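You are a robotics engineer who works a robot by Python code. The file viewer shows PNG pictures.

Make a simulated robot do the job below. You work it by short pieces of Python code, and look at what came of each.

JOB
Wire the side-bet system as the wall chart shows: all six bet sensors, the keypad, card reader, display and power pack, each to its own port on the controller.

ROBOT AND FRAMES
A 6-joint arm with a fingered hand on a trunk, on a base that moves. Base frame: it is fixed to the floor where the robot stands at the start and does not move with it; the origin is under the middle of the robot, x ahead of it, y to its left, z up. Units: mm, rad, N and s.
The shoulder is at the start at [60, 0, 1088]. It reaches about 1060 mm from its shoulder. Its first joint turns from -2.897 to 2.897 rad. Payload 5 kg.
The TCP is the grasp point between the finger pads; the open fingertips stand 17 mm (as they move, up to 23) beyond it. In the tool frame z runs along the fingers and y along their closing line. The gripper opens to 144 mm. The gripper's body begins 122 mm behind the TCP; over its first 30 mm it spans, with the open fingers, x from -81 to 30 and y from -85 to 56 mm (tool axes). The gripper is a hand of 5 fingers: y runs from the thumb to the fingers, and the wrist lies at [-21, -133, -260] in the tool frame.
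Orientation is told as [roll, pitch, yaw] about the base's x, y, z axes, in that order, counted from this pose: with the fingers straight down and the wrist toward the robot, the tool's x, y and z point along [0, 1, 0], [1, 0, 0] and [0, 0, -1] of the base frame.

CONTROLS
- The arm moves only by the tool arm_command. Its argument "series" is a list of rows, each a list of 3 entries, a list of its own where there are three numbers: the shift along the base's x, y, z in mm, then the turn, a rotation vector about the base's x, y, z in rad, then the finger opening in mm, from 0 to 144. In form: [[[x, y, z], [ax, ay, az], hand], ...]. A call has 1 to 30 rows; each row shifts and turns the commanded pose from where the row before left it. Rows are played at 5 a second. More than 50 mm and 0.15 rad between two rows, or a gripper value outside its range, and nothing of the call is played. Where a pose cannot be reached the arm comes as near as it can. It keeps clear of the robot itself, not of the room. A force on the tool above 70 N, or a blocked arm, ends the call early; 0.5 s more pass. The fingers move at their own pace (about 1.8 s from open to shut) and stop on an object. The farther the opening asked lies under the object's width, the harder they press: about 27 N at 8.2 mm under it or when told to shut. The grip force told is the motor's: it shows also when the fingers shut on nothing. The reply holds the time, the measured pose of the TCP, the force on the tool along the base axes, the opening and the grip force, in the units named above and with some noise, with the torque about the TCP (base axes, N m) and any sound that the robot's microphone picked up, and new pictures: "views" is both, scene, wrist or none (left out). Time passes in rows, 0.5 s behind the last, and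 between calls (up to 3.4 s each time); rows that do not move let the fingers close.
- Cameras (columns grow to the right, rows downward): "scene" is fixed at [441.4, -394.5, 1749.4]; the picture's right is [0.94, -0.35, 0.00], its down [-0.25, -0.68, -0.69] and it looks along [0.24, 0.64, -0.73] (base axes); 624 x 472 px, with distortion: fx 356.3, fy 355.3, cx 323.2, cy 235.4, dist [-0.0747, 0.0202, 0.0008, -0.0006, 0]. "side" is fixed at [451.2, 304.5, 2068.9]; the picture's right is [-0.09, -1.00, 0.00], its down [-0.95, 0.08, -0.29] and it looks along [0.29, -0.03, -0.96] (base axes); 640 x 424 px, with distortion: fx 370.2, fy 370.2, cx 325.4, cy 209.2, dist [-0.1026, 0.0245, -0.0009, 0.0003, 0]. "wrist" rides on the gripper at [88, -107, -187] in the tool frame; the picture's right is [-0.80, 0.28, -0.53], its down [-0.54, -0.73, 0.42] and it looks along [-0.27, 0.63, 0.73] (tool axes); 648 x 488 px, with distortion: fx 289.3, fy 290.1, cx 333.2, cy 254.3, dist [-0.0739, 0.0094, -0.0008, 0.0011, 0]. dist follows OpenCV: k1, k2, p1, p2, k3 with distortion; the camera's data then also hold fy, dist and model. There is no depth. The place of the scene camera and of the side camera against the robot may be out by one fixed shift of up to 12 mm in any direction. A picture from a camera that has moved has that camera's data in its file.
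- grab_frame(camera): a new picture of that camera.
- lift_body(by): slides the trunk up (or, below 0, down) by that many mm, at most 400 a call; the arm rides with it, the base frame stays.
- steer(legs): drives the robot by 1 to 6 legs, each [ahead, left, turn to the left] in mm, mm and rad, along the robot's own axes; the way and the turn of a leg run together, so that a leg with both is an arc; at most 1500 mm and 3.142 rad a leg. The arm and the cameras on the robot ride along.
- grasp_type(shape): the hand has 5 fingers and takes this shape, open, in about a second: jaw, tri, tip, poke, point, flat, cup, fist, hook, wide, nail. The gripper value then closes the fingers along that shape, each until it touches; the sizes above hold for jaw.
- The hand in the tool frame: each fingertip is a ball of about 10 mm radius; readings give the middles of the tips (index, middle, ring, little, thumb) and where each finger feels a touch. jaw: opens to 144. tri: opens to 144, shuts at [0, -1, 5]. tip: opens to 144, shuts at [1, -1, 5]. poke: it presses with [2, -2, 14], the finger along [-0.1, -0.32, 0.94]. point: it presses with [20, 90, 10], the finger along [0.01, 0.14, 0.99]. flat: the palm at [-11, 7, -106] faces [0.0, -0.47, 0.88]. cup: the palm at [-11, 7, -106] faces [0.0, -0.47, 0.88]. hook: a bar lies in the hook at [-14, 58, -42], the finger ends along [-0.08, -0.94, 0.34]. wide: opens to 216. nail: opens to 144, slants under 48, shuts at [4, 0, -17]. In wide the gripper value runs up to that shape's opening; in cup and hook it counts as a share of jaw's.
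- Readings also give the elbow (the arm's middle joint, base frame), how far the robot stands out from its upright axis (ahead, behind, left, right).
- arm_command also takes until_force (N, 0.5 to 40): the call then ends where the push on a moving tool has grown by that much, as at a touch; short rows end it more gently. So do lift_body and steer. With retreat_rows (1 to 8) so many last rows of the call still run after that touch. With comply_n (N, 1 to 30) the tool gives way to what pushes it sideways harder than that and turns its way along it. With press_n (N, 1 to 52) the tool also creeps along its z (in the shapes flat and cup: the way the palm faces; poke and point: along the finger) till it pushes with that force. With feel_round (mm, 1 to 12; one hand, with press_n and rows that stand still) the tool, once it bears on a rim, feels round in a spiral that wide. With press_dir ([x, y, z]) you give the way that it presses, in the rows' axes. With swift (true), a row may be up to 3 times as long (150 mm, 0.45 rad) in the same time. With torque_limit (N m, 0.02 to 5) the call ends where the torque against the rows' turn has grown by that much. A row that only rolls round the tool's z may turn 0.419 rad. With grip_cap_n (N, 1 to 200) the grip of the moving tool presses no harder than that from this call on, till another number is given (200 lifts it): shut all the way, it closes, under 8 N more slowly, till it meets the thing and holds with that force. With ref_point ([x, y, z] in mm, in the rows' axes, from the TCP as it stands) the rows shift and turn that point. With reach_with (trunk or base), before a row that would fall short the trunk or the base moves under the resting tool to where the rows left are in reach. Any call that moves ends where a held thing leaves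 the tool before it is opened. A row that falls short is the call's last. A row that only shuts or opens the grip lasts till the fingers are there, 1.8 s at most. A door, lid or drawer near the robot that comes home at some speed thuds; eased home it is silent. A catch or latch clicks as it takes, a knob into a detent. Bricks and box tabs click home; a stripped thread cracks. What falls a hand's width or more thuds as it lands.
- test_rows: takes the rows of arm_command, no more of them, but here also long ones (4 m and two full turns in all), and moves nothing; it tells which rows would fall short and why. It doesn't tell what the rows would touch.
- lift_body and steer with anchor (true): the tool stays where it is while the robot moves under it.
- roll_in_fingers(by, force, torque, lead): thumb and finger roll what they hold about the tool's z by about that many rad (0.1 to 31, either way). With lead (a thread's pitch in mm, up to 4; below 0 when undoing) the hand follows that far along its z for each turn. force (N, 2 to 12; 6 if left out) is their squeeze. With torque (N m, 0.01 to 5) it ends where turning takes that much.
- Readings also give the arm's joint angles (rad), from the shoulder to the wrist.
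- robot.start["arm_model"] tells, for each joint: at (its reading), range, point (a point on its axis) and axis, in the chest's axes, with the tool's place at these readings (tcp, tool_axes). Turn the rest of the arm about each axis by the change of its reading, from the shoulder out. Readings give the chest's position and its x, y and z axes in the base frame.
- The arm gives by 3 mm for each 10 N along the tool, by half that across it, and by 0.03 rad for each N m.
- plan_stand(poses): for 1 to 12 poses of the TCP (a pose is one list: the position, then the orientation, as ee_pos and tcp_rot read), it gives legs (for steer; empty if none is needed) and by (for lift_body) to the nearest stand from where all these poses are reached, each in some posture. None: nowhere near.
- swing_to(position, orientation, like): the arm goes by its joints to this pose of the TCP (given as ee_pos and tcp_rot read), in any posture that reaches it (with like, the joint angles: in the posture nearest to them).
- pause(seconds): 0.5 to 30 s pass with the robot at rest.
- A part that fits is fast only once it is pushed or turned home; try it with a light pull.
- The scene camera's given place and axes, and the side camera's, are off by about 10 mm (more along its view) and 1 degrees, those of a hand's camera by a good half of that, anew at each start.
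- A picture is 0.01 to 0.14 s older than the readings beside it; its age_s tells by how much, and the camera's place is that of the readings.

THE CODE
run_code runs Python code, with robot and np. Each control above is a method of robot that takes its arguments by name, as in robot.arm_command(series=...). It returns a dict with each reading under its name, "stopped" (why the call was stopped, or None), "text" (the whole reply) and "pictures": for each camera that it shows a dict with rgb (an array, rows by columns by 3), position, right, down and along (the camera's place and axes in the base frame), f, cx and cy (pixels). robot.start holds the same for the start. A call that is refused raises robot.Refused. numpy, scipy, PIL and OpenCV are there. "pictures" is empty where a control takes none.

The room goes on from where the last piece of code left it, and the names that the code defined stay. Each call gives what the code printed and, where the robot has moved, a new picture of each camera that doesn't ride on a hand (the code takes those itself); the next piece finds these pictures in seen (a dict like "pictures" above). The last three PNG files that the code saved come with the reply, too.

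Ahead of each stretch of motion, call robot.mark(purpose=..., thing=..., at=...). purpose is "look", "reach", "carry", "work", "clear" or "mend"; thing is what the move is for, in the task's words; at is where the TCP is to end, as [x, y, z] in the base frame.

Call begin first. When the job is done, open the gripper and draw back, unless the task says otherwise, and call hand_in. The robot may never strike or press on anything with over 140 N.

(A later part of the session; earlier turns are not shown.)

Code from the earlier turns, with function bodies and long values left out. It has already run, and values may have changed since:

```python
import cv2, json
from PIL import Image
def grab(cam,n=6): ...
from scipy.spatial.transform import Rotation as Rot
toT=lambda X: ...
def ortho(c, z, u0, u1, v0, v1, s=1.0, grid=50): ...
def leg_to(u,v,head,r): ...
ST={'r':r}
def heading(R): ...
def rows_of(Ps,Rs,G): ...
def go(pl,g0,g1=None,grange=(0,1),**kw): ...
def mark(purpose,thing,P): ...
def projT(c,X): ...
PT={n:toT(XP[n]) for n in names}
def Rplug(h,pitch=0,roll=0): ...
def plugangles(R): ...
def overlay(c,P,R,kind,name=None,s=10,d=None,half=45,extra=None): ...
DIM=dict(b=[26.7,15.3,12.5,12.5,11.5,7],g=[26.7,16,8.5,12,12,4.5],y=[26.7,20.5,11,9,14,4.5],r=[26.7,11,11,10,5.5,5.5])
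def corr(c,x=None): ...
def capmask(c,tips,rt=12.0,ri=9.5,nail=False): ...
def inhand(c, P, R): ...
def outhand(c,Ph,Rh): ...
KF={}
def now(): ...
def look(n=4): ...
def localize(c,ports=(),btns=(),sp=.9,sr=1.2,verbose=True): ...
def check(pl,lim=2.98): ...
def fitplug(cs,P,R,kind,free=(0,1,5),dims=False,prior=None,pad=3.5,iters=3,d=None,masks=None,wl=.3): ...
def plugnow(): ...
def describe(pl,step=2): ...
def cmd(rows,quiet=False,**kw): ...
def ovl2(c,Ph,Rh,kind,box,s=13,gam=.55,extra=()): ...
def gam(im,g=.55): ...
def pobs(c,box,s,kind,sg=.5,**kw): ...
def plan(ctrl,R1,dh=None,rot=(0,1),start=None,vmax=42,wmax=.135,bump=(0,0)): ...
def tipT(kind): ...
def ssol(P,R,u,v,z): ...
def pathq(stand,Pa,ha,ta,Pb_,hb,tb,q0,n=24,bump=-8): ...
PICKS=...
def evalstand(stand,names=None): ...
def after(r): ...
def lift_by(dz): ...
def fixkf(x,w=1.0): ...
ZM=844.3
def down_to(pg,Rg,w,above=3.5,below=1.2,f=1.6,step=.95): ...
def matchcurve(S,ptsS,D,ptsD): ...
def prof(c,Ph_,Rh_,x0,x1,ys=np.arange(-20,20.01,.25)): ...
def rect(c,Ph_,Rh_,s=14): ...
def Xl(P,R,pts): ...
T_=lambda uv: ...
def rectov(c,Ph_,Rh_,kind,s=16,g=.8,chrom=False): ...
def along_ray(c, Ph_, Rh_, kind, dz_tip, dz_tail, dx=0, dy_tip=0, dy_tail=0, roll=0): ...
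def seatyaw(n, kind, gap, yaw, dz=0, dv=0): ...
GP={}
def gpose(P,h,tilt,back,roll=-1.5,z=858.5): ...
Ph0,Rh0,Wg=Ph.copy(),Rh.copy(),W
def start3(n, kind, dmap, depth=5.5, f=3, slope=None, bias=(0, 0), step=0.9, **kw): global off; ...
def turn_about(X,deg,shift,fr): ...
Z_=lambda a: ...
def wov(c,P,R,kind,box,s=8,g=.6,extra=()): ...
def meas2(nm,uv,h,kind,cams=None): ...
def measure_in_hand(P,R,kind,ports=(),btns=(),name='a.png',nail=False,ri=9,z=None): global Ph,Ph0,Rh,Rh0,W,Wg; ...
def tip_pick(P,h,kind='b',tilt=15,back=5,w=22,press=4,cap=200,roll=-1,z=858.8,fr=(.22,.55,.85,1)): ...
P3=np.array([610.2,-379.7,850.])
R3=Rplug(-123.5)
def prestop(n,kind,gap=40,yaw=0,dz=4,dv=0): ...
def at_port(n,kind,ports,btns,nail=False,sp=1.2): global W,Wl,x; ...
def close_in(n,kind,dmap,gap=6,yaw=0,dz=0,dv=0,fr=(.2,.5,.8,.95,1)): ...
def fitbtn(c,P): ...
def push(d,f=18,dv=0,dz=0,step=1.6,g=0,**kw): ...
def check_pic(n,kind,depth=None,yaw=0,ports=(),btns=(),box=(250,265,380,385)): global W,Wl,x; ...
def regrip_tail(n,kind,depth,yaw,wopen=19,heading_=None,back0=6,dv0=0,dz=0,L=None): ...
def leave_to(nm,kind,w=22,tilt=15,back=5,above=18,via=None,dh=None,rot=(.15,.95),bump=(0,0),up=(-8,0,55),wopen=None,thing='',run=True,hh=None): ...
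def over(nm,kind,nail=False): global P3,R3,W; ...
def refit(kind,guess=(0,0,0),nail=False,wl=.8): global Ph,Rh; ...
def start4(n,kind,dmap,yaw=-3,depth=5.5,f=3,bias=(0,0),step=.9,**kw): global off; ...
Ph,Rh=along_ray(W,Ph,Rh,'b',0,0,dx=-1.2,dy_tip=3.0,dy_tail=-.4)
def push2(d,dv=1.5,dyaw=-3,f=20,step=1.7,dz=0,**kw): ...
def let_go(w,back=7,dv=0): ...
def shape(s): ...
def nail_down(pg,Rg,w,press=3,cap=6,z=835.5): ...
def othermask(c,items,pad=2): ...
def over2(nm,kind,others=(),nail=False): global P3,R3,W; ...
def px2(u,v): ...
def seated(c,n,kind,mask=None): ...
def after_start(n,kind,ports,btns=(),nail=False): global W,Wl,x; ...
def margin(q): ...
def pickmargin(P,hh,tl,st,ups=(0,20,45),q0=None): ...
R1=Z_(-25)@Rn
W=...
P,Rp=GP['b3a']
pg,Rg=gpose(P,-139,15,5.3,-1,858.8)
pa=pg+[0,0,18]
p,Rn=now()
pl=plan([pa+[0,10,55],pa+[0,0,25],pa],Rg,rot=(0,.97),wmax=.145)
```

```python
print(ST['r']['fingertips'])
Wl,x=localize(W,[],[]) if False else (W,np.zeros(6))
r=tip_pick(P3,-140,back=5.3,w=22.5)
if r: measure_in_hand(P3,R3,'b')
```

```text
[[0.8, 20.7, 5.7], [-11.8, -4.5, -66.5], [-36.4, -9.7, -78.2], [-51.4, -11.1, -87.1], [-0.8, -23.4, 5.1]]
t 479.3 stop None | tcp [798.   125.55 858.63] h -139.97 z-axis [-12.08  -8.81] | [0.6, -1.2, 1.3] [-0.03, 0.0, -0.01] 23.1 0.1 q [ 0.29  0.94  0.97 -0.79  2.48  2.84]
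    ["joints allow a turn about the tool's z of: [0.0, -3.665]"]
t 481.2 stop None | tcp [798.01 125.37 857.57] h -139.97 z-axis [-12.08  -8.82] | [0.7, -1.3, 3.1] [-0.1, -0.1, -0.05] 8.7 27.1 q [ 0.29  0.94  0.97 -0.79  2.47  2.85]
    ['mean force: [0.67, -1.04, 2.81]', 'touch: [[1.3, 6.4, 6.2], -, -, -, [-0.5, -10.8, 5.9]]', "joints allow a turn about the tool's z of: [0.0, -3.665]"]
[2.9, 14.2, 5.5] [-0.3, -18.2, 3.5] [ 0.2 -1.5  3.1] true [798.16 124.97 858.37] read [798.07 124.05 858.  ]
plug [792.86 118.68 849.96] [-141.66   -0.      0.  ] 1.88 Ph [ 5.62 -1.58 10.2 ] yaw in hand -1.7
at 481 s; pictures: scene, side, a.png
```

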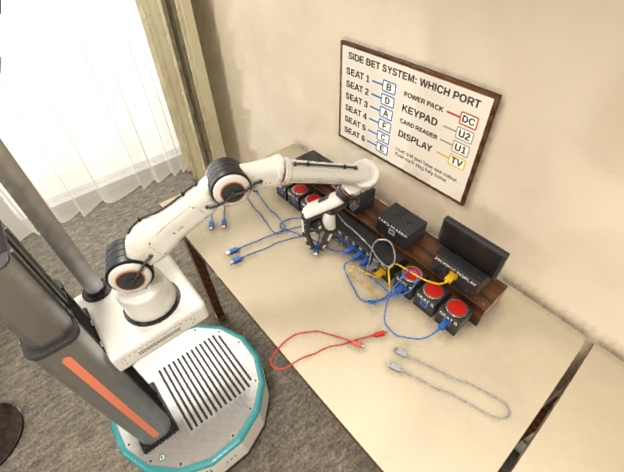

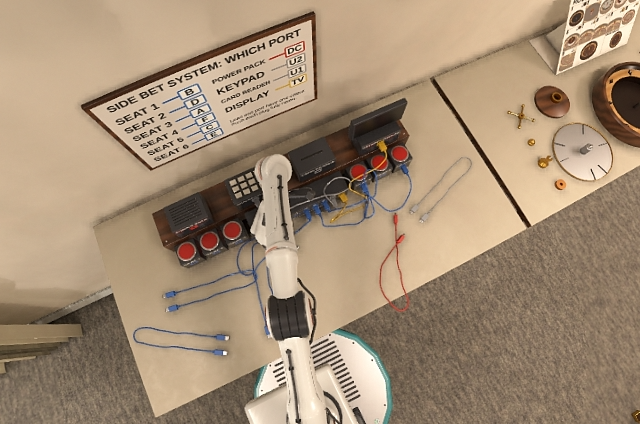

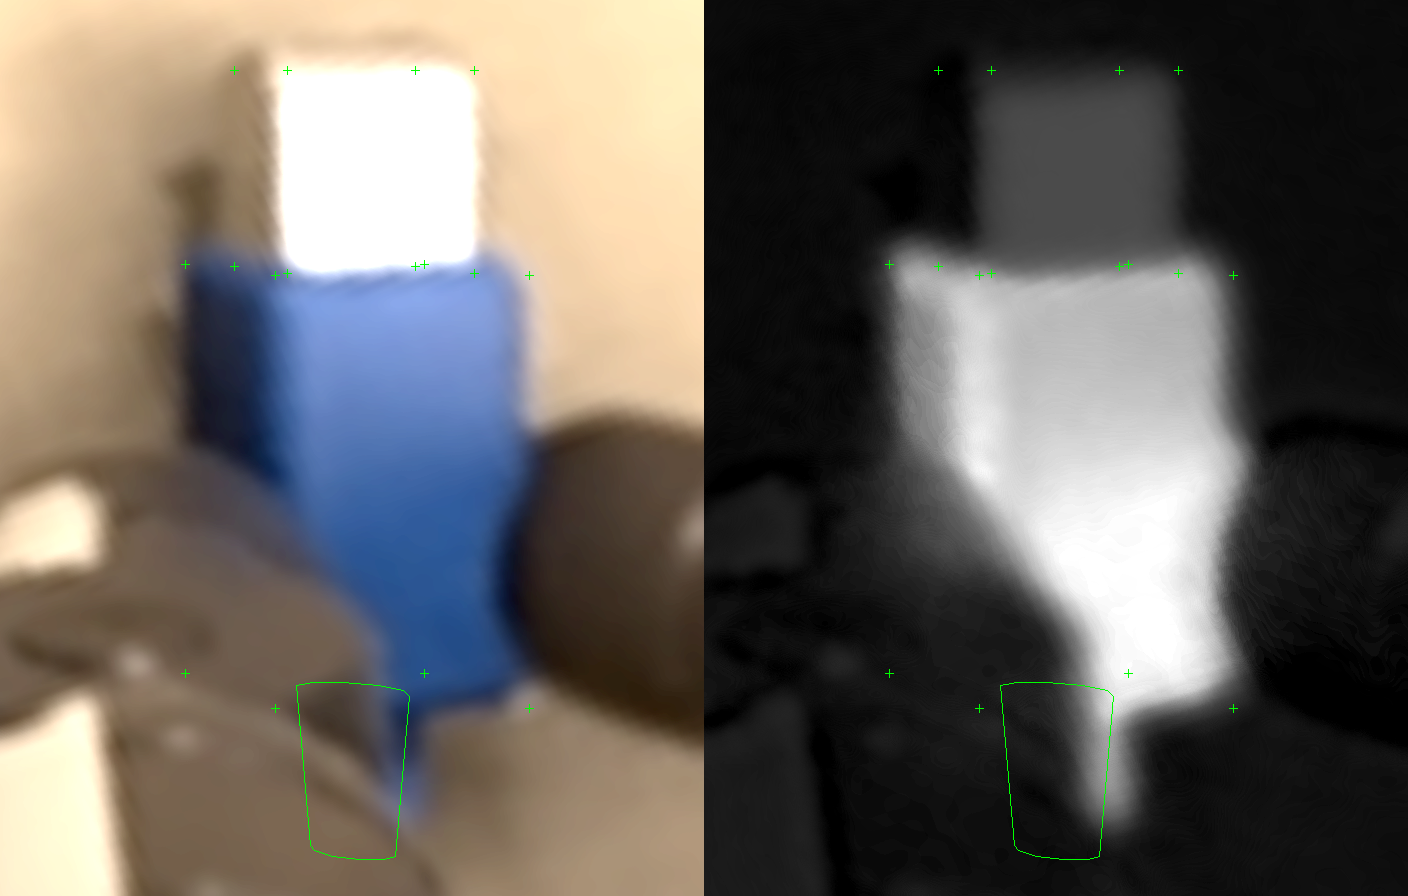

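```python
Rh=Rh@Rplug(1.5); Ph=Ph+Rh@[0,-.2,0]
pt,Rt=prestop('S2','b',32,yaw=2,dz=3); p,Rn=now()
pl=plan([p+[-12,-8,50],[700,150,935],[700,300,925],pt+[-45,0,8],pt],Rt,rot=(.08,.9),vmax=32,wmax=.135)
if check(pl):
    mark('carry','blue sensor lead plug to Seat 2',pt+[45,0,-3]); r=go(pl,0)
    at_port('S2','b',[],['bt2','bt3'])
    S=corr(grab('scene',8)); D=corr(grab('side',8))
    Image.fromarray(np.vstack([ortho(c,ZM+6,650,920,-50,600,1.8) for c in (S,D)])).save('b.png')
```

```text
rows 22 maxerr 0.0 max dq 0.09 qmax [ 0.3   0.94  2.05 -0.79  2.49  2.85] qmin [-0.44  0.17  0.97 -1.17  1.33  2.12] end [-0.43  0.27  1.96 -1.17  1.33  2.12]
t 486.9 stop None | tcp [806.37 346.01 889.77] h 2.10 z-axis [14.95 -0.44] | [0.4, -0.5, -0.2] [0.03, 0.0, 0.0] 8.4 12.2 q [-0.43  0.27  1.96 -1.17  1.32  2.12]
    ['touch: [[2.2, 6.7, 5.9], -, -, -, [1.9, -9.0, 5.7]]', "joints allow a turn about the tool's z of: [2.094, -1.396]"]
loc [ 0.45 -0.5  -0.02  0.17  0.01 -0.24] {'bt2': [-0.0, -0.1], 'bt3': [0.0, 0.1]}
in-hand change by fit [ 1.64 -0.61  0.  ] yaw -7.1 tip dy -3.80 1.38 [1.0, 14.3, 6.1] [1.6, -18.2, 3.5]
at 487 s; pictures: scene, side, a.png, c.png, b.png
```

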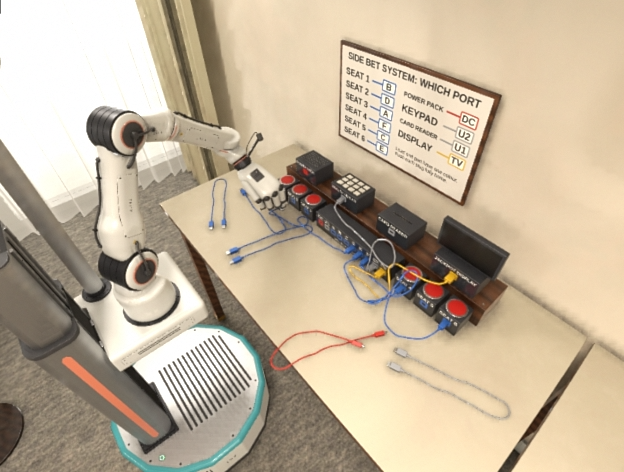

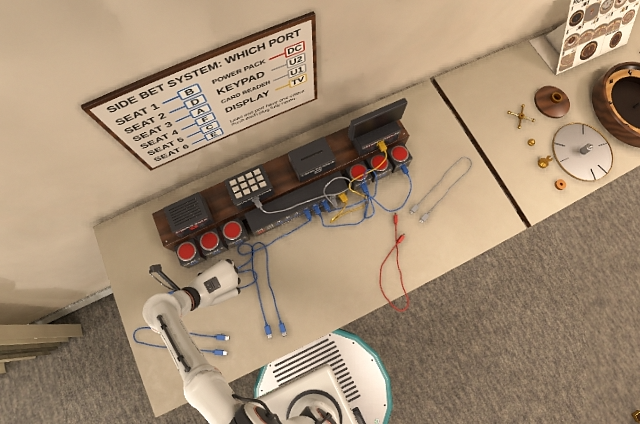

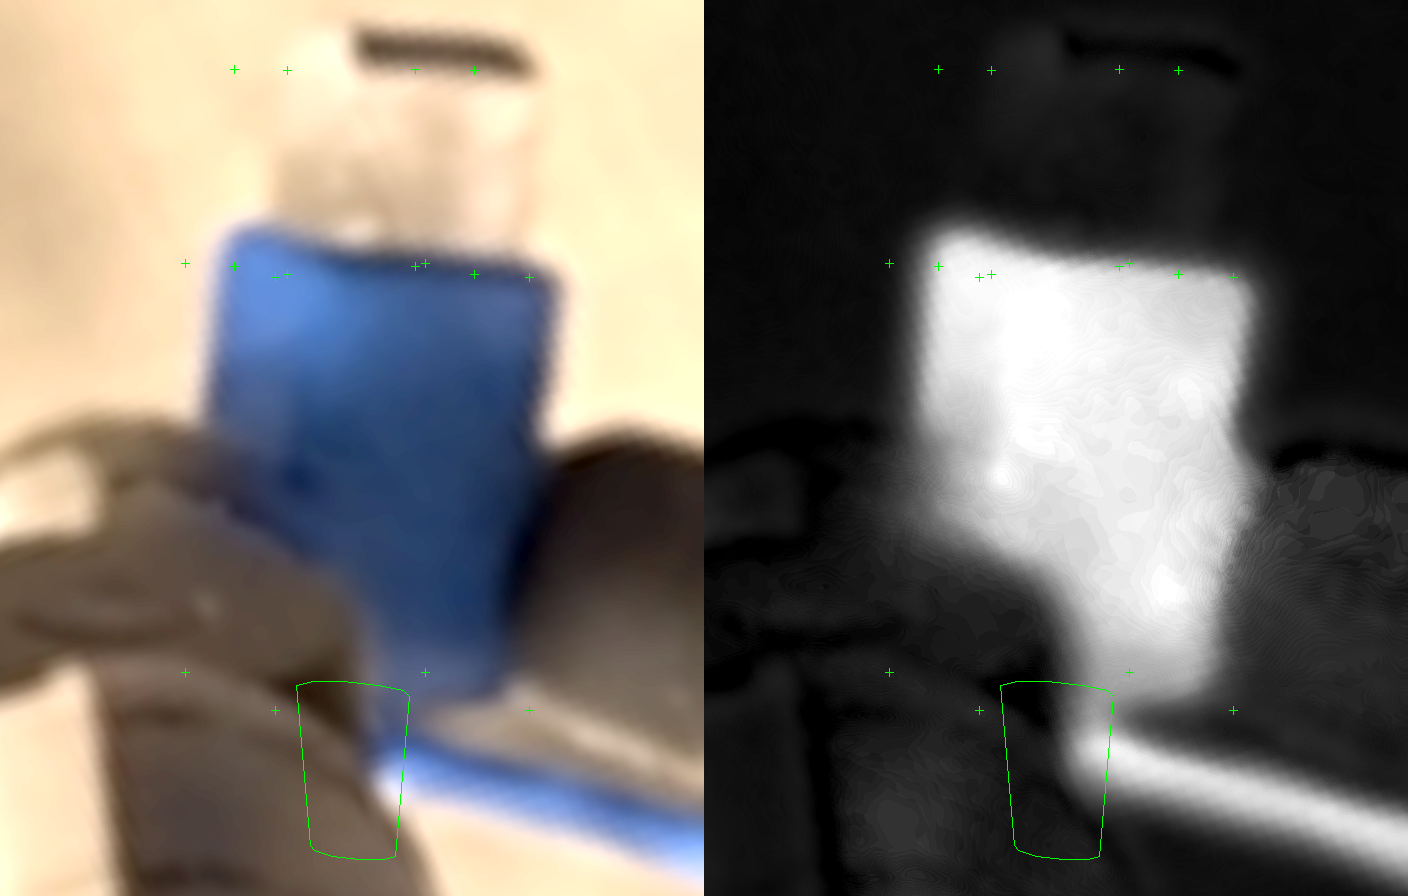

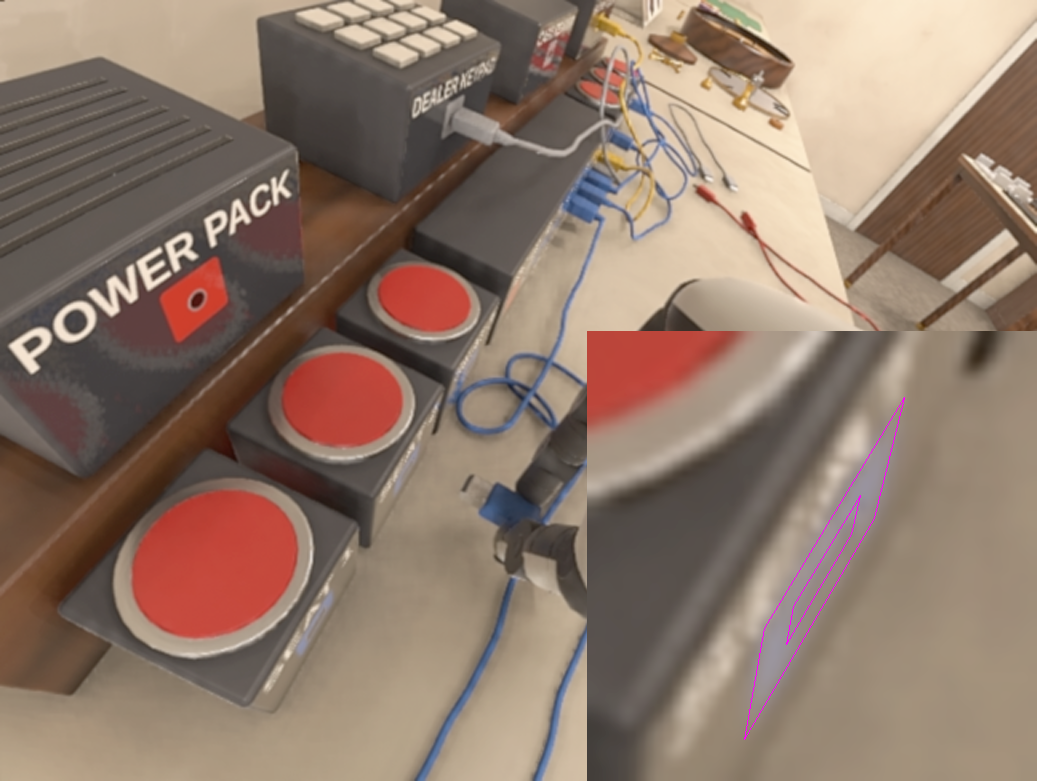

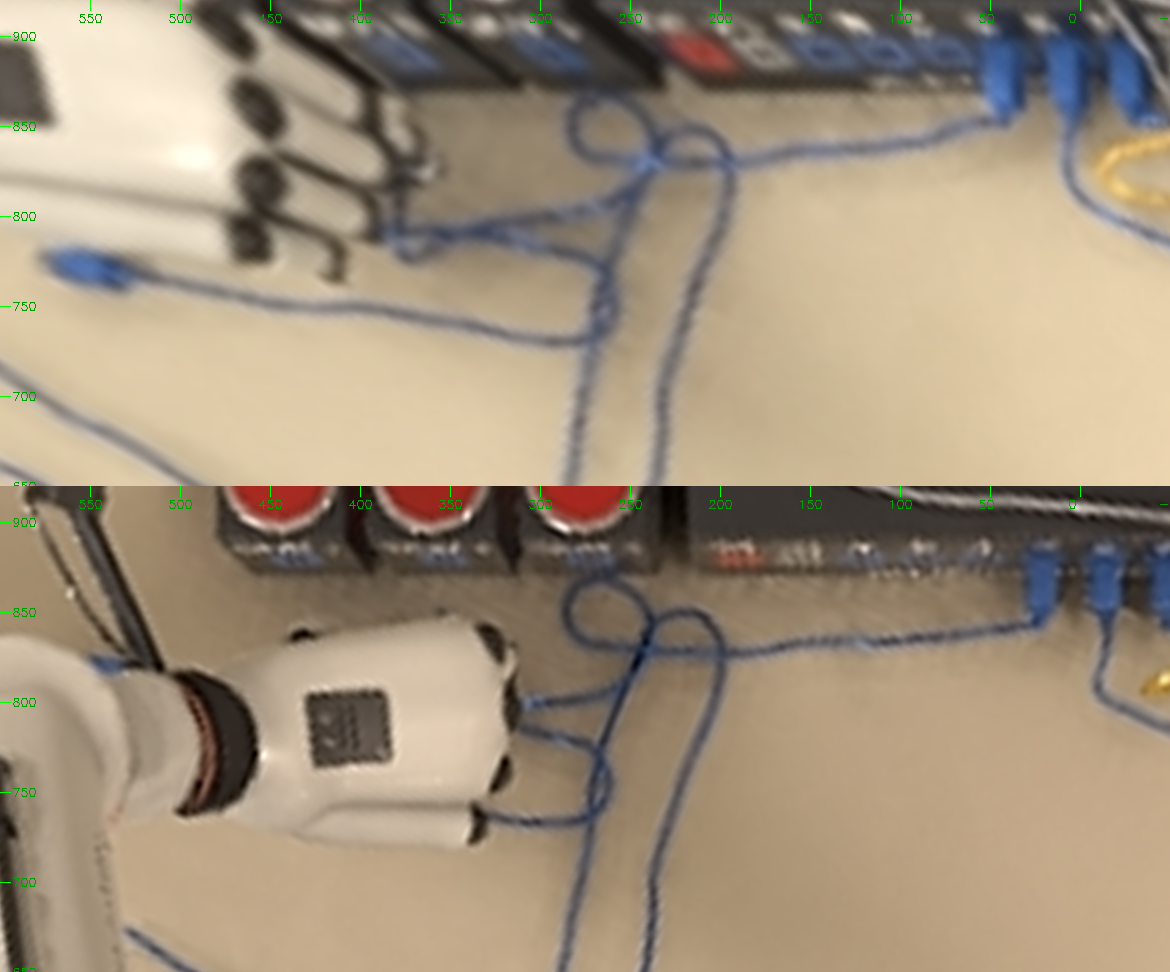

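```python
im=refit('b',(1.6,-.6,-7)); print(Ph)
Wl,x=localize(W,['PP'],['bt1','bt2','bt3'],sp=1.2)
r=close_in('S2','b',x[:3],gap=6.5,yaw=-4,dz=.3)
at_port('S2','b',['PP'],['bt1','bt2','bt3'])
im=refit('b',(0,0,0)); print(Ph); P_,R_=outhand(Wl,Ph,Rh); print('tip-port',P_+R_@[25.65,0,0]-PT['S2'],plugangles(R_))
Image.fromarray(np.hstack([im,rectov(W,Ph,Rh,'b',chrom=True)])).save('a.png')
```

```text
refit [ 1.41 -0.26  0.  ] [-9.3 -0.   0. ] 1.49
[ 6.98 -1.12 10.58]
loc [ 0.37 -0.13  0.51  0.59 -0.09 -0.72] {'PP': [0.0, -0.2], 'bt1': [-0.1, -0.0], 'bt2': [0.1, -0.0], 'bt3': [0.0, 0.3]}
t 488.3 stop None | tcp [830.42 348.45 886.44] h 5.33 z-axis [14.89  0.48] | [0.2, 0.4, -0.5] [-0.01, -0.01, -0.01] 8.3 12.2 q [-0.4   0.31  1.91 -1.18  1.28  2.08]
    ['touch: [[2.5, 6.8, 6.3], -, -, -, [0.6, -9.3, 3.6]]', "joints allow a turn about the tool's z of: [2.094, -1.396]"]
loc [ 0.76 -0.69  0.91  0.7  -0.13 -1.95] {'PP': [0.1, -0.3], 'bt1': [-0.1, -0.1], 'bt2': [0.0, 0.0], 'bt3': [0.1, 0.3]}
in-hand change by fit [-1.07  0.38 -0.  ] yaw 1.5 tip dy 1.04 1.43 [1.0, 14.3, 6.1] [0.2, -17.8, 4.1]
refit [-0.84 -0.07 -0.  ] [ 6.9 -0.  -0. ] 1.5
[ 6.17 -1.19 10.36]
tip-port [-7.02  1.75  0.04] [ 2.56 -0.2   0.09]
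at 488 s; pictures: scene, side, c.png, a.png
```

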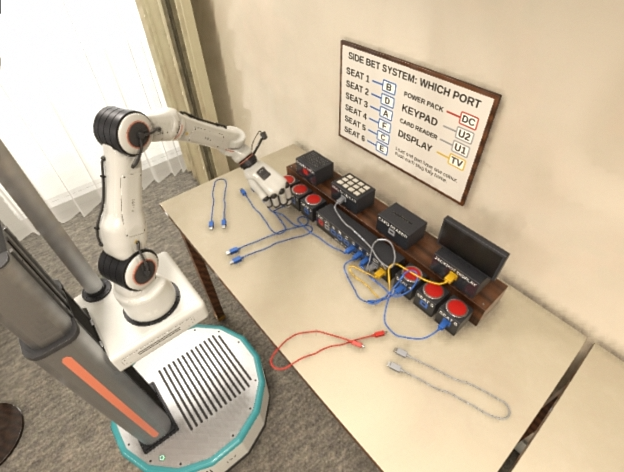

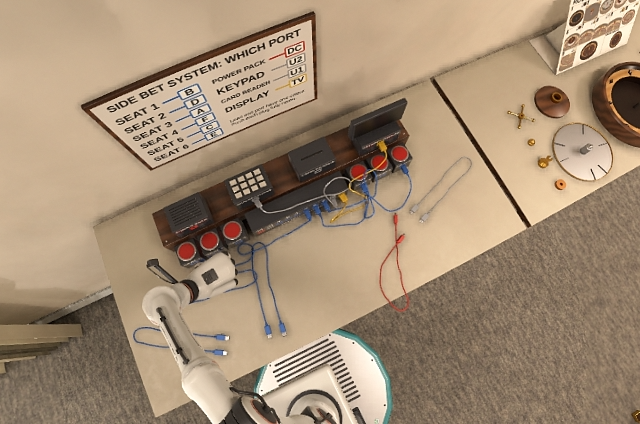

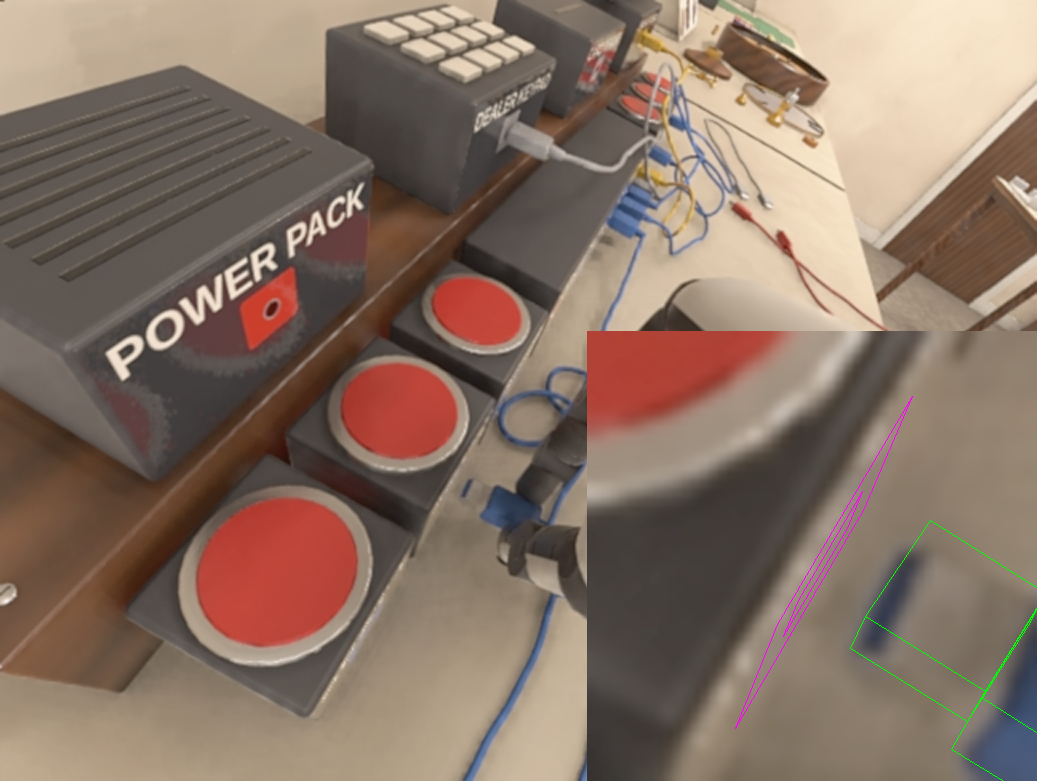

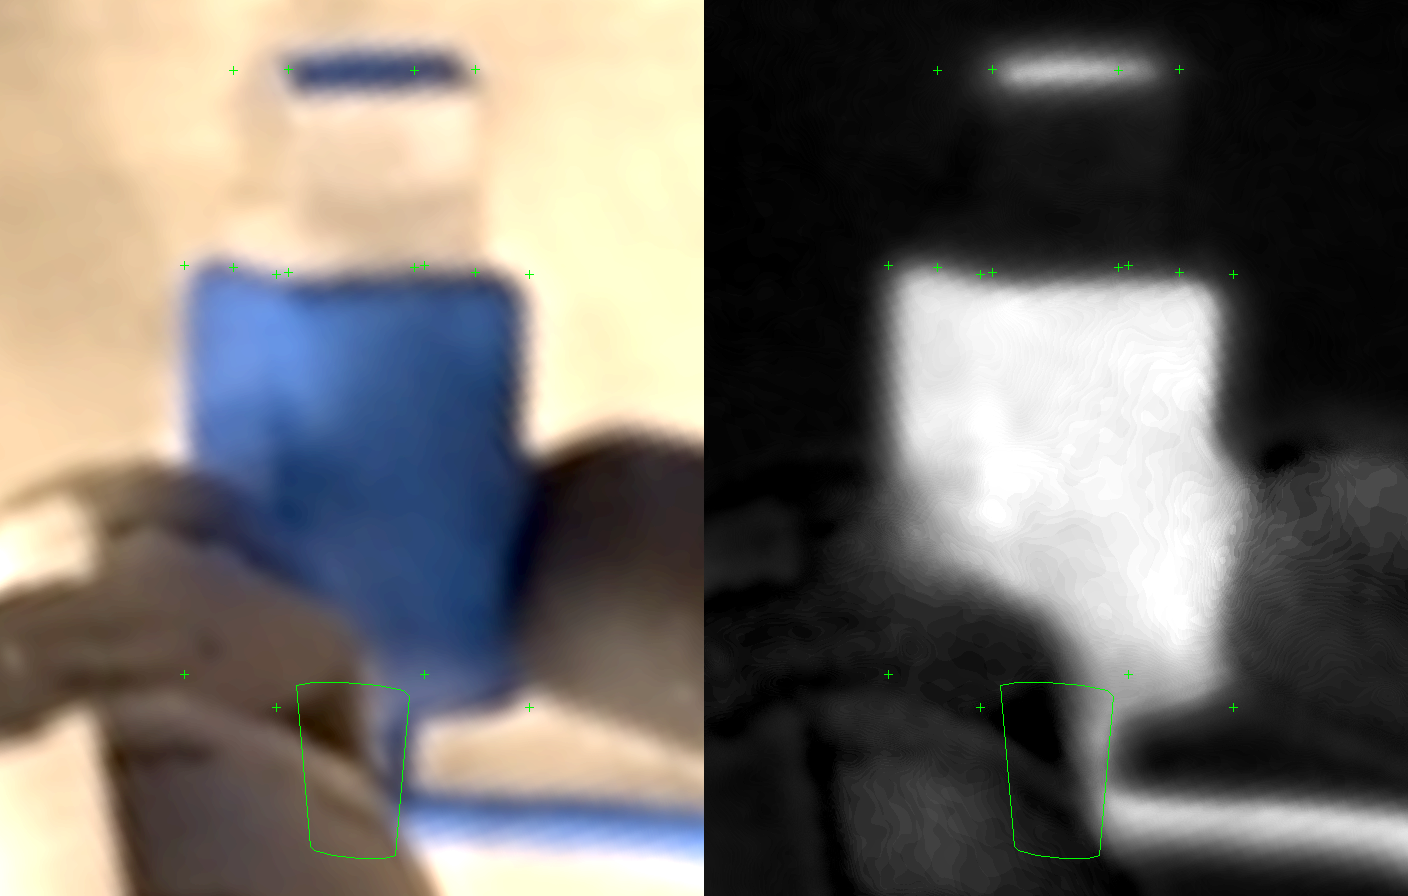

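```python
def square_up(n,kind,dmap,yaw=-3.5,gap=3.2,bias=(0,0),**kw):
    Tk=tipT(kind); T=Tk+dmap; y0=plugangles(plugnow()[1])[0]; sl=np.tan(np.radians(yaw))*.5
    d=PT[n]+[-gap,-gap*sl+bias[0],bias[1]]-T
    Ps,Rs=turn_about(Tk,yaw-y0,d,[.5,.85,1]); return cmd(rows_of(Ps,Rs,[0]*4),**kw)
def relook(n,kind,ports,btns=(),nail=False,guess=(0,0,0)):
    global W,Wl,x
    W=look(16); Wl,x=localize(W,ports,btns,sp=1.2)
    im=refit(kind,guess,nail=nail); P_,R_=outhand(Wl,Ph,Rh); xt=DIM[kind][0]/2+DIM[kind][3]
    print('Ph',Ph.round(2),'tip-port',(P_+R_@[xt,0,0]-PT[n]).round(2),plugangles(R_).round(1),'hand',round(heading(now()[1]),1),ST['r']['fingertips'][0],ST['r']['fingertips'][4])
    Image.fromarray(np.hstack([im,rectov(W,Ph,Rh,kind,chrom=True)])).save('a.png')
def dmap_of(kind):  # offset between the picture-located tip and the filtered one
    P_,R_=outhand(Wl,Ph,Rh); return P_+R_@[DIM[kind][0]/2+DIM[kind][3],0,0]-tipT(kind)
print(dmap_of('b'),x[:3],KF['true'][0]-now()[0])
r=square_up('S2','b',dmap_of('b'),bias=(-.5,0))
relook('S2','b',['PP'],['bt1','bt2','bt3']); print(dmap_of('b'))
```

```text
[ 0.77 -0.75  0.91] [ 0.76 -0.69  0.91] [-0.1  -0.38 -0.27]
t 489.4 stop None | tcp [834.26 350.35 886.46] h -0.80 z-axis [14.82 -1.13] | [0.1, 0.0, 0.5] [0.03, 0.03, 0.0] 7.4 12.5 q [-0.41  0.36  1.84 -1.17  1.38  2.1 ]
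    ['touch: [[0.7, 6.0, 6.6], -, -, -, [-1.2, -10.9, 5.3]]', "joints allow a turn about the tool's z of: [1.92, -1.396]"]
loc [-0.07 -1.18  0.01  0.4   0.03  0.09] {'PP': [-0.2, -0.4], 'bt1': [0.1, -0.0], 'bt2': [0.0, 0.0], 'bt3': [-0.1, 0.2]}
refit [-0.89  0.69 -0.  ] [ 5.8 -0.  -0. ] 1.45
Ph [ 5.34 -1.92 10.13] tip-port [-4.45  3.95 -0.51] [ 2.5 -0.2  0. ] hand -0.8 [1.4, 13.2, 5.8] [-0.9, -17.9, 4.0]
[-0.07 -1.17  0.01]
at 489 s; pictures: scene, side, a.png
```

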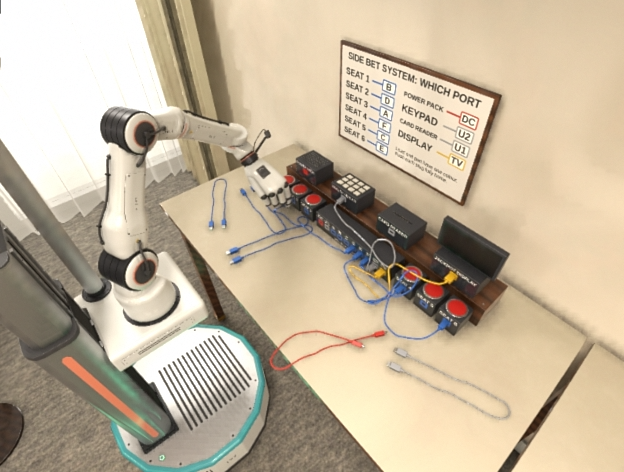

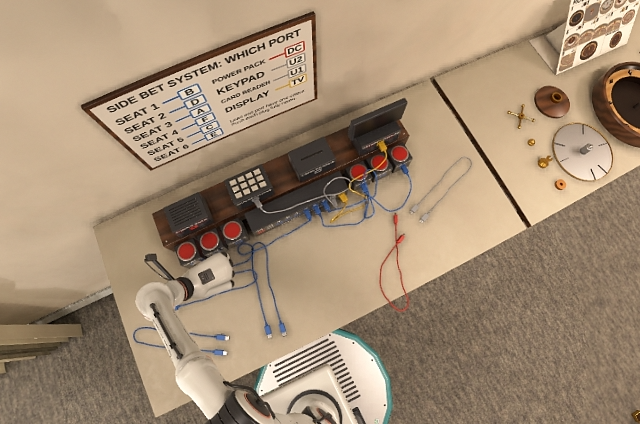

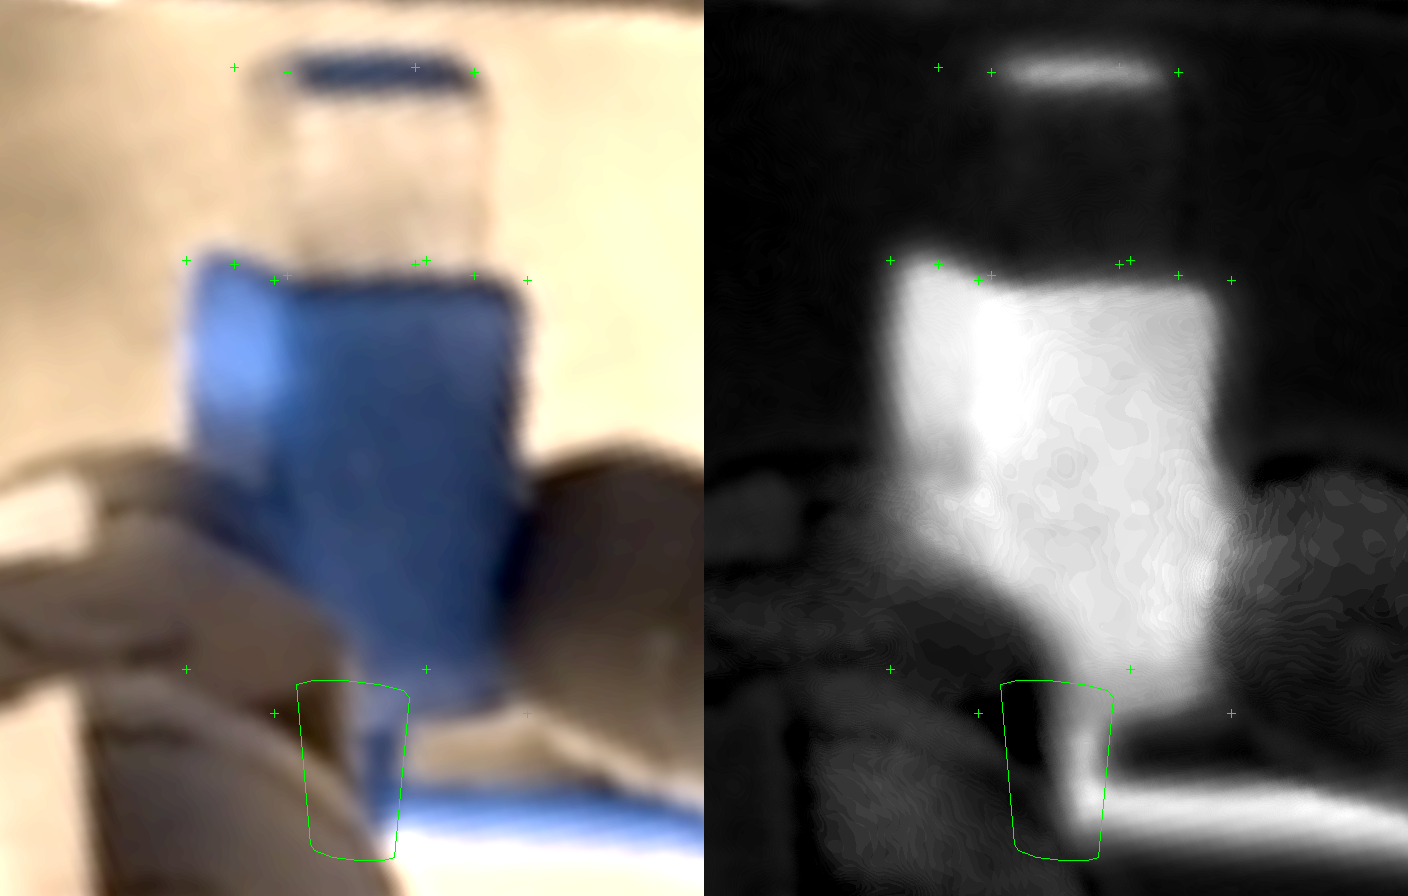

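```python
def fitpitch(c,Ph_,Rh_,kind,tips,nail=False):
    P0_,R0_=outhand(c,Ph_,Rh_); m=capmask(c,tips,12,9,nail=nail); out=[]
    for wl in (.3,.8):
      for p0 in (-4,4):
        P_,R_,d_,e_=fitplug(c,P0_,R0_@Rplug(0,p0),kind,free=(0,1,4,5),masks=[m],wl=wl,iters=2); out.append((plugangles(R0_.T@R_).round(1).tolist(),round(e_,3)))
    return out
print('now',fitpitch(W,Ph,Rh,'b',ST['r']['fingertips']))
print('pick',fitpitch(Wg,Ph0,Rh0,'b',[[2.9,14.2,5.5],0,0,0,[-.3,-18.2,3.5]]))
Image.fromarray(np.hstack([rectov(W,Ph,Rh@Rplug(0,a),'b',chrom=True) for a in (0,5)])).save('a.png')
S=corr(grab('scene',24)); c0=projT(S,PT['S2']+[-15,0,0]); print(c0)
im=ovl2 if False else None
Image.fromarray(overlay(S,*outhand(Wl,Ph,Rh),'b',s=20,half=20)).save('b.png')
```

```text
now [([-2.5, -3.6, -0.2], 1.405), ([-0.3, 5.0, 0.0], 1.367), ([-0.1, 5.2, -0.0], 1.42), ([-0.2, 5.2, 0.0], 1.421)]
pick [([-16.7, -29.3, -4.8], 1.776), ([-0.1, 0.1, 0.0], 1.882), ([-11.9, -24.4, -2.9], 2.032), ([0.5, -0.3, -0.0], 2.011)]
[289.77 201.57]
at 489 s; pictures: a.png, b.png
```

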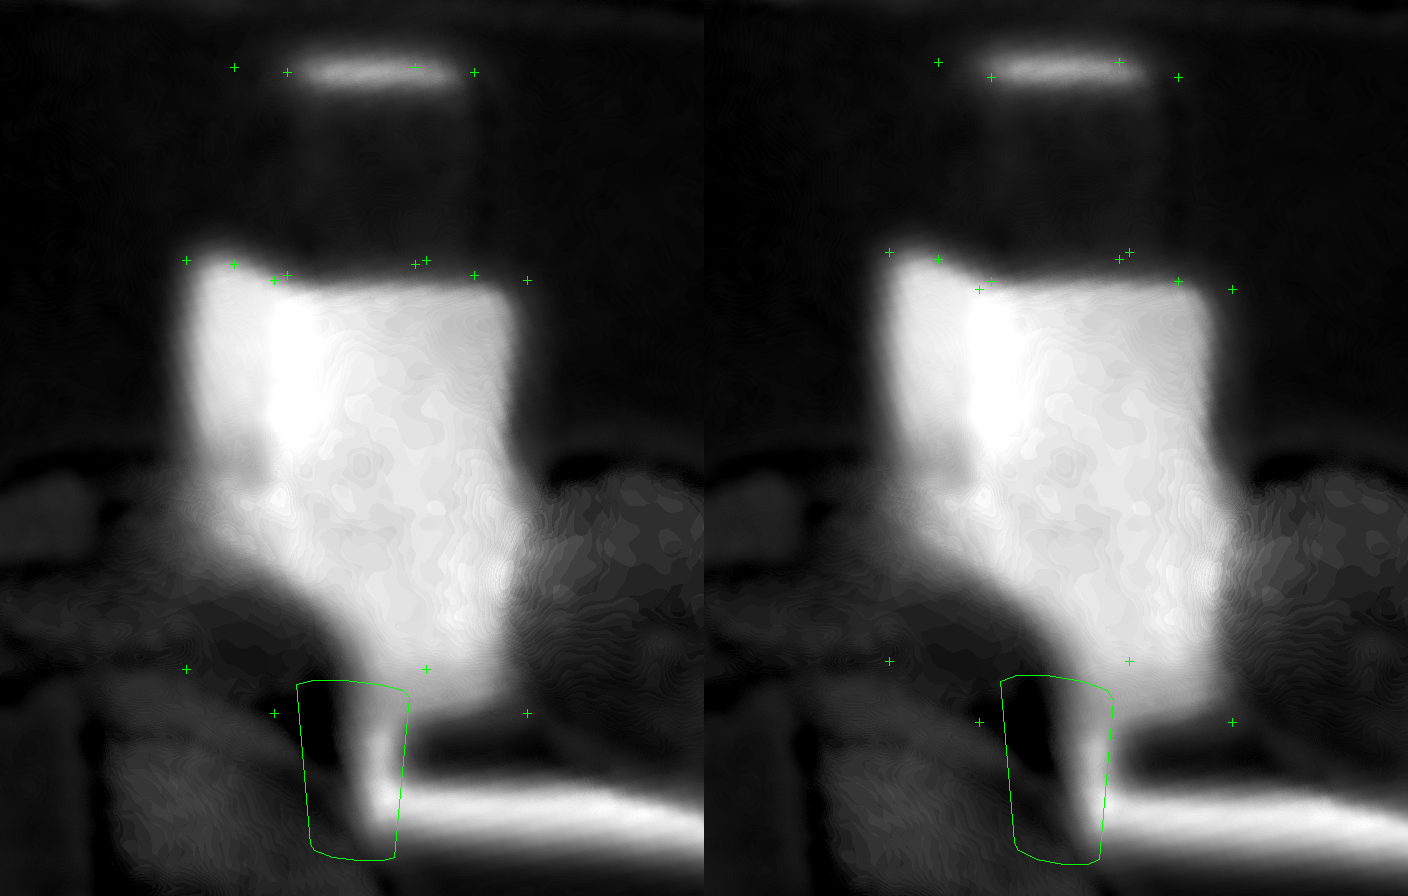

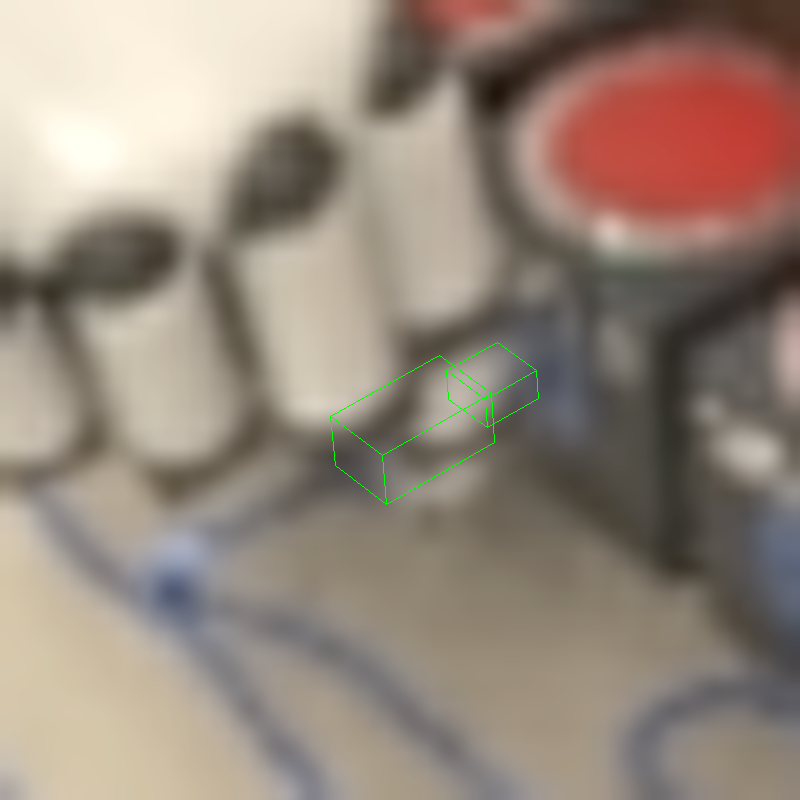

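```python
Phf,Rhf=Ph.copy(),Rh.copy()
Ph,Rh=along_ray(W,Ph,Rh,'b',3.0,-.4); P_,R_=outhand(Wl,Ph,Rh); print(Ph,'tip-port',P_+R_@[25.65,0,0]-PT['S2'],plugangles(R_))
def aim(n,kind,dmap,yaw=-3.5,dpitch=0,gap=3.0,bias=(0,0),fr=(.5,.85,1)):
    Tk=tipT(kind); T=Tk+dmap; y0=plugangles(plugnow()[1])[0]; sl=np.tan(np.radians(yaw))*.5
    d=PT[n]+[-gap,-gap*sl+bias[0],bias[1]]-T; p,R=now(); rv=np.radians([0,-dpitch,yaw-y0]); Ps=[p];Rs=[R]
    for f in fr:
        Q=Rot.from_rotvec(rv*f).as_matrix(); Ps.append(Tk+d*f+Q@(p-Tk)); Rs.append(Q@R)
    print('   move tip',d.round(2),'turn',np.degrees(rv).round(1)); return rows_of(np.array(Ps),np.array(Rs),[0]*len(Ps))
r=cmd(aim('S2','b',np.array([.2,-1.0,.3]),yaw=-2.5,dpitch=-2,gap=3.2,bias=(-.3,0)))
def relook2(n,kind,ports,btns=(),nail=False,guess=(0,0,0),wl=.8):
    # keeps the in-hand height and pitch; refits only within the plug's own plane
    global W,Wl,x,Ph,Rh
    W=look(16); Wl,x=localize(W,ports,btns,sp=1.2)
    P0_,R0_=outhand(W,Ph,Rh); m=capmask(W,ST['r']['fingertips'],12,9,nail=nail)
    P_,R_,d_,e_=fitplug(W,P0_+R0_@[guess[0],guess[1],0],R0_@Rplug(guess[2]),kind,masks=[m],wl=wl); print('refit',(R0_.T@(P_-P0_)).round(2),plugangles(R0_.T@R_).round(1),round(e_,2))
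    Ph,Rh=inhand(W,P_,R_); P_,R_=outhand(Wl,Ph,Rh); xt=DIM[kind][0]/2+DIM[kind][3]
    print('Ph',Ph.round(2),'tip-port',(P_+R_@[xt,0,0]-PT[n]).round(2),plugangles(R_).round(1),'hand',round(heading(now()[1]),1),ST['r']['fingertips'][0],ST['r']['fingertips'][4],'dmap',dmap_of(kind).round(2))
    Image.fromarray(np.hstack([rectov(W,Ph,Rh,kind),rectov(W,Ph,Rh,kind,chrom=True)])).save('a.png')
relook2('S2','b',['PP'],['bt1','bt2','bt3'])
```

```text
[ 5.6  -2.38  9.19] tip-port [-4.57  5.42  2.48] [4.69 4.3  0.02]
   move tip [ 1.1  -5.82 -2.76] turn [ 0.   2.  -7.2]
t 490.5 stop None | tcp [835.37 348.9  884.77] h -7.97 z-axis [12.6  -2.88] | [-0.3, 0.9, -0.3] [0.0, 0.04, -0.02] 8.4 12.0 q [-0.41  0.43  1.74 -1.15  1.52  2.07]
    ['touch: [[0.7, 5.9, 5.7], -, -, -, [-0.2, -9.5, 4.5]]', "joints allow a turn about the tool's z of: [1.92, -1.745]"]
loc [-0.4  -1.38  0.19  0.43  0.06 -1.21] {'PP': [-0.2, -0.3], 'bt1': [-0.1, -0.1], 'bt2': [0.1, 0.1], 'bt3': [0.1, 0.2]}
refit [-0.15  0.75  0.01] [-3.3 -0.   0. ] 1.95
Ph [ 5.38 -3.11  9.13] tip-port [-3.87 -1.56 -0.43] [-6.   2.3  0.2] hand -8.0 [2.0, 12.9, 6.4] [-2.8, -18.6, 4.3] dmap [-0.41 -1.41  0.19]
at 490 s; pictures: scene, side, a.png
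```

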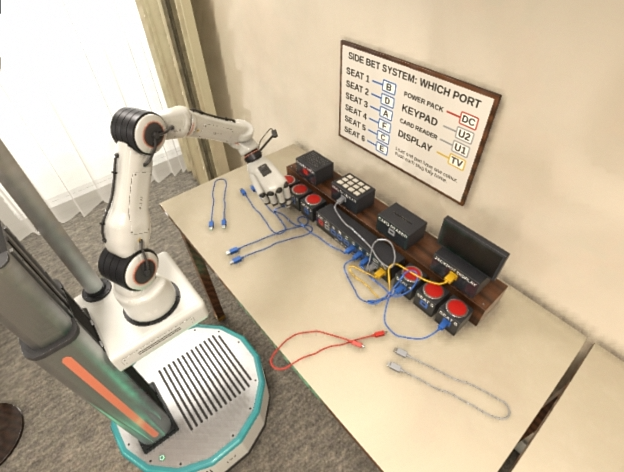

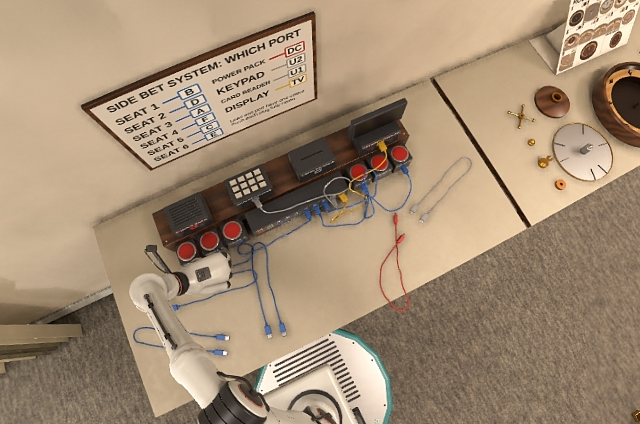

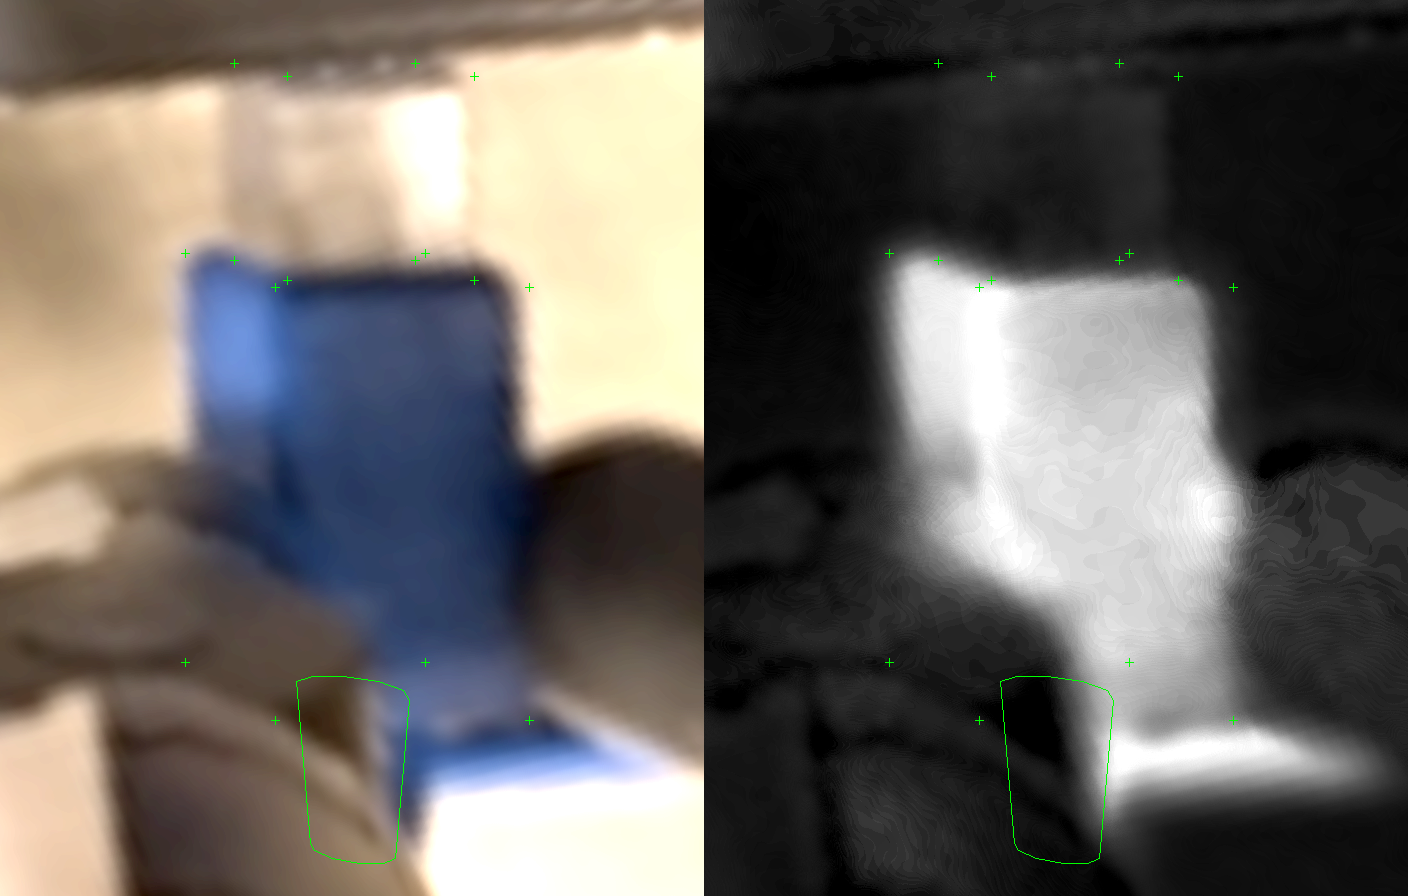

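```python
Ph=Ph+Rh@[0,-.45,0]; Rh=Rh@Rplug(3.0)
Image.fromarray(np.hstack([rectov(W,Ph,Rh,'b'),rectov(W,Ph,Rh,'b',chrom=True)])).save('a.png')
mark('work','blue plug into Seat 2',now()[0]+[20,0,0])
r=start4('S2','b',np.array([-.1,-1.25,.2]),yaw=-3,depth=6,bias=(-.2,0))
after_start('S2','b',['PP'],['bt1','bt2','bt3'])
```

```text
tip-port [-3.5 -0.5 -0.4] yaw -2.9 first step [0.51 0.39 0.42]
t 493.2 stop stopped in row 11: the force on the tool changed by as much as was asked; the commanded pose now lies on the row's line, as far along as the tool got | tcp [842.39 348.88 885.38] h -8.06 z-axis [12.6 -2.9] | [1.5, -5.3, -1.3] [-0.02, 0.02, -0.31] 7.8 23.1 q [-0.4   0.45  1.71 -1.15  1.53  2.06]
    ['touch: [[15.7, 6.4, 5.6], -, -, -, [1.4, -6.7, 3.9]]', "joints allow a turn about the tool's z of: [1.92, -1.745]", "stopped in row 11: the force on the tool changed by as much as was asked; the commanded pose now lies on the row's line, as far along as the tool got"]
   rows 12 force [-0.5 -5.5 -1.3] tip-port [ 3.2 -2.1  0.2] [18.3, 11.4, 6.3] [0.0, -14.2, 2.1]
loc [-0.31  0.45  0.25  0.19  0.11  0.45] {'PP': [-0.3, -0.3], 'bt1': [0.1, -0.0], 'bt2': [0.1, 0.2], 'bt3': [-0.1, 0.0]}
at 496 s; pictures: scene, side, a.png, c.png
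```

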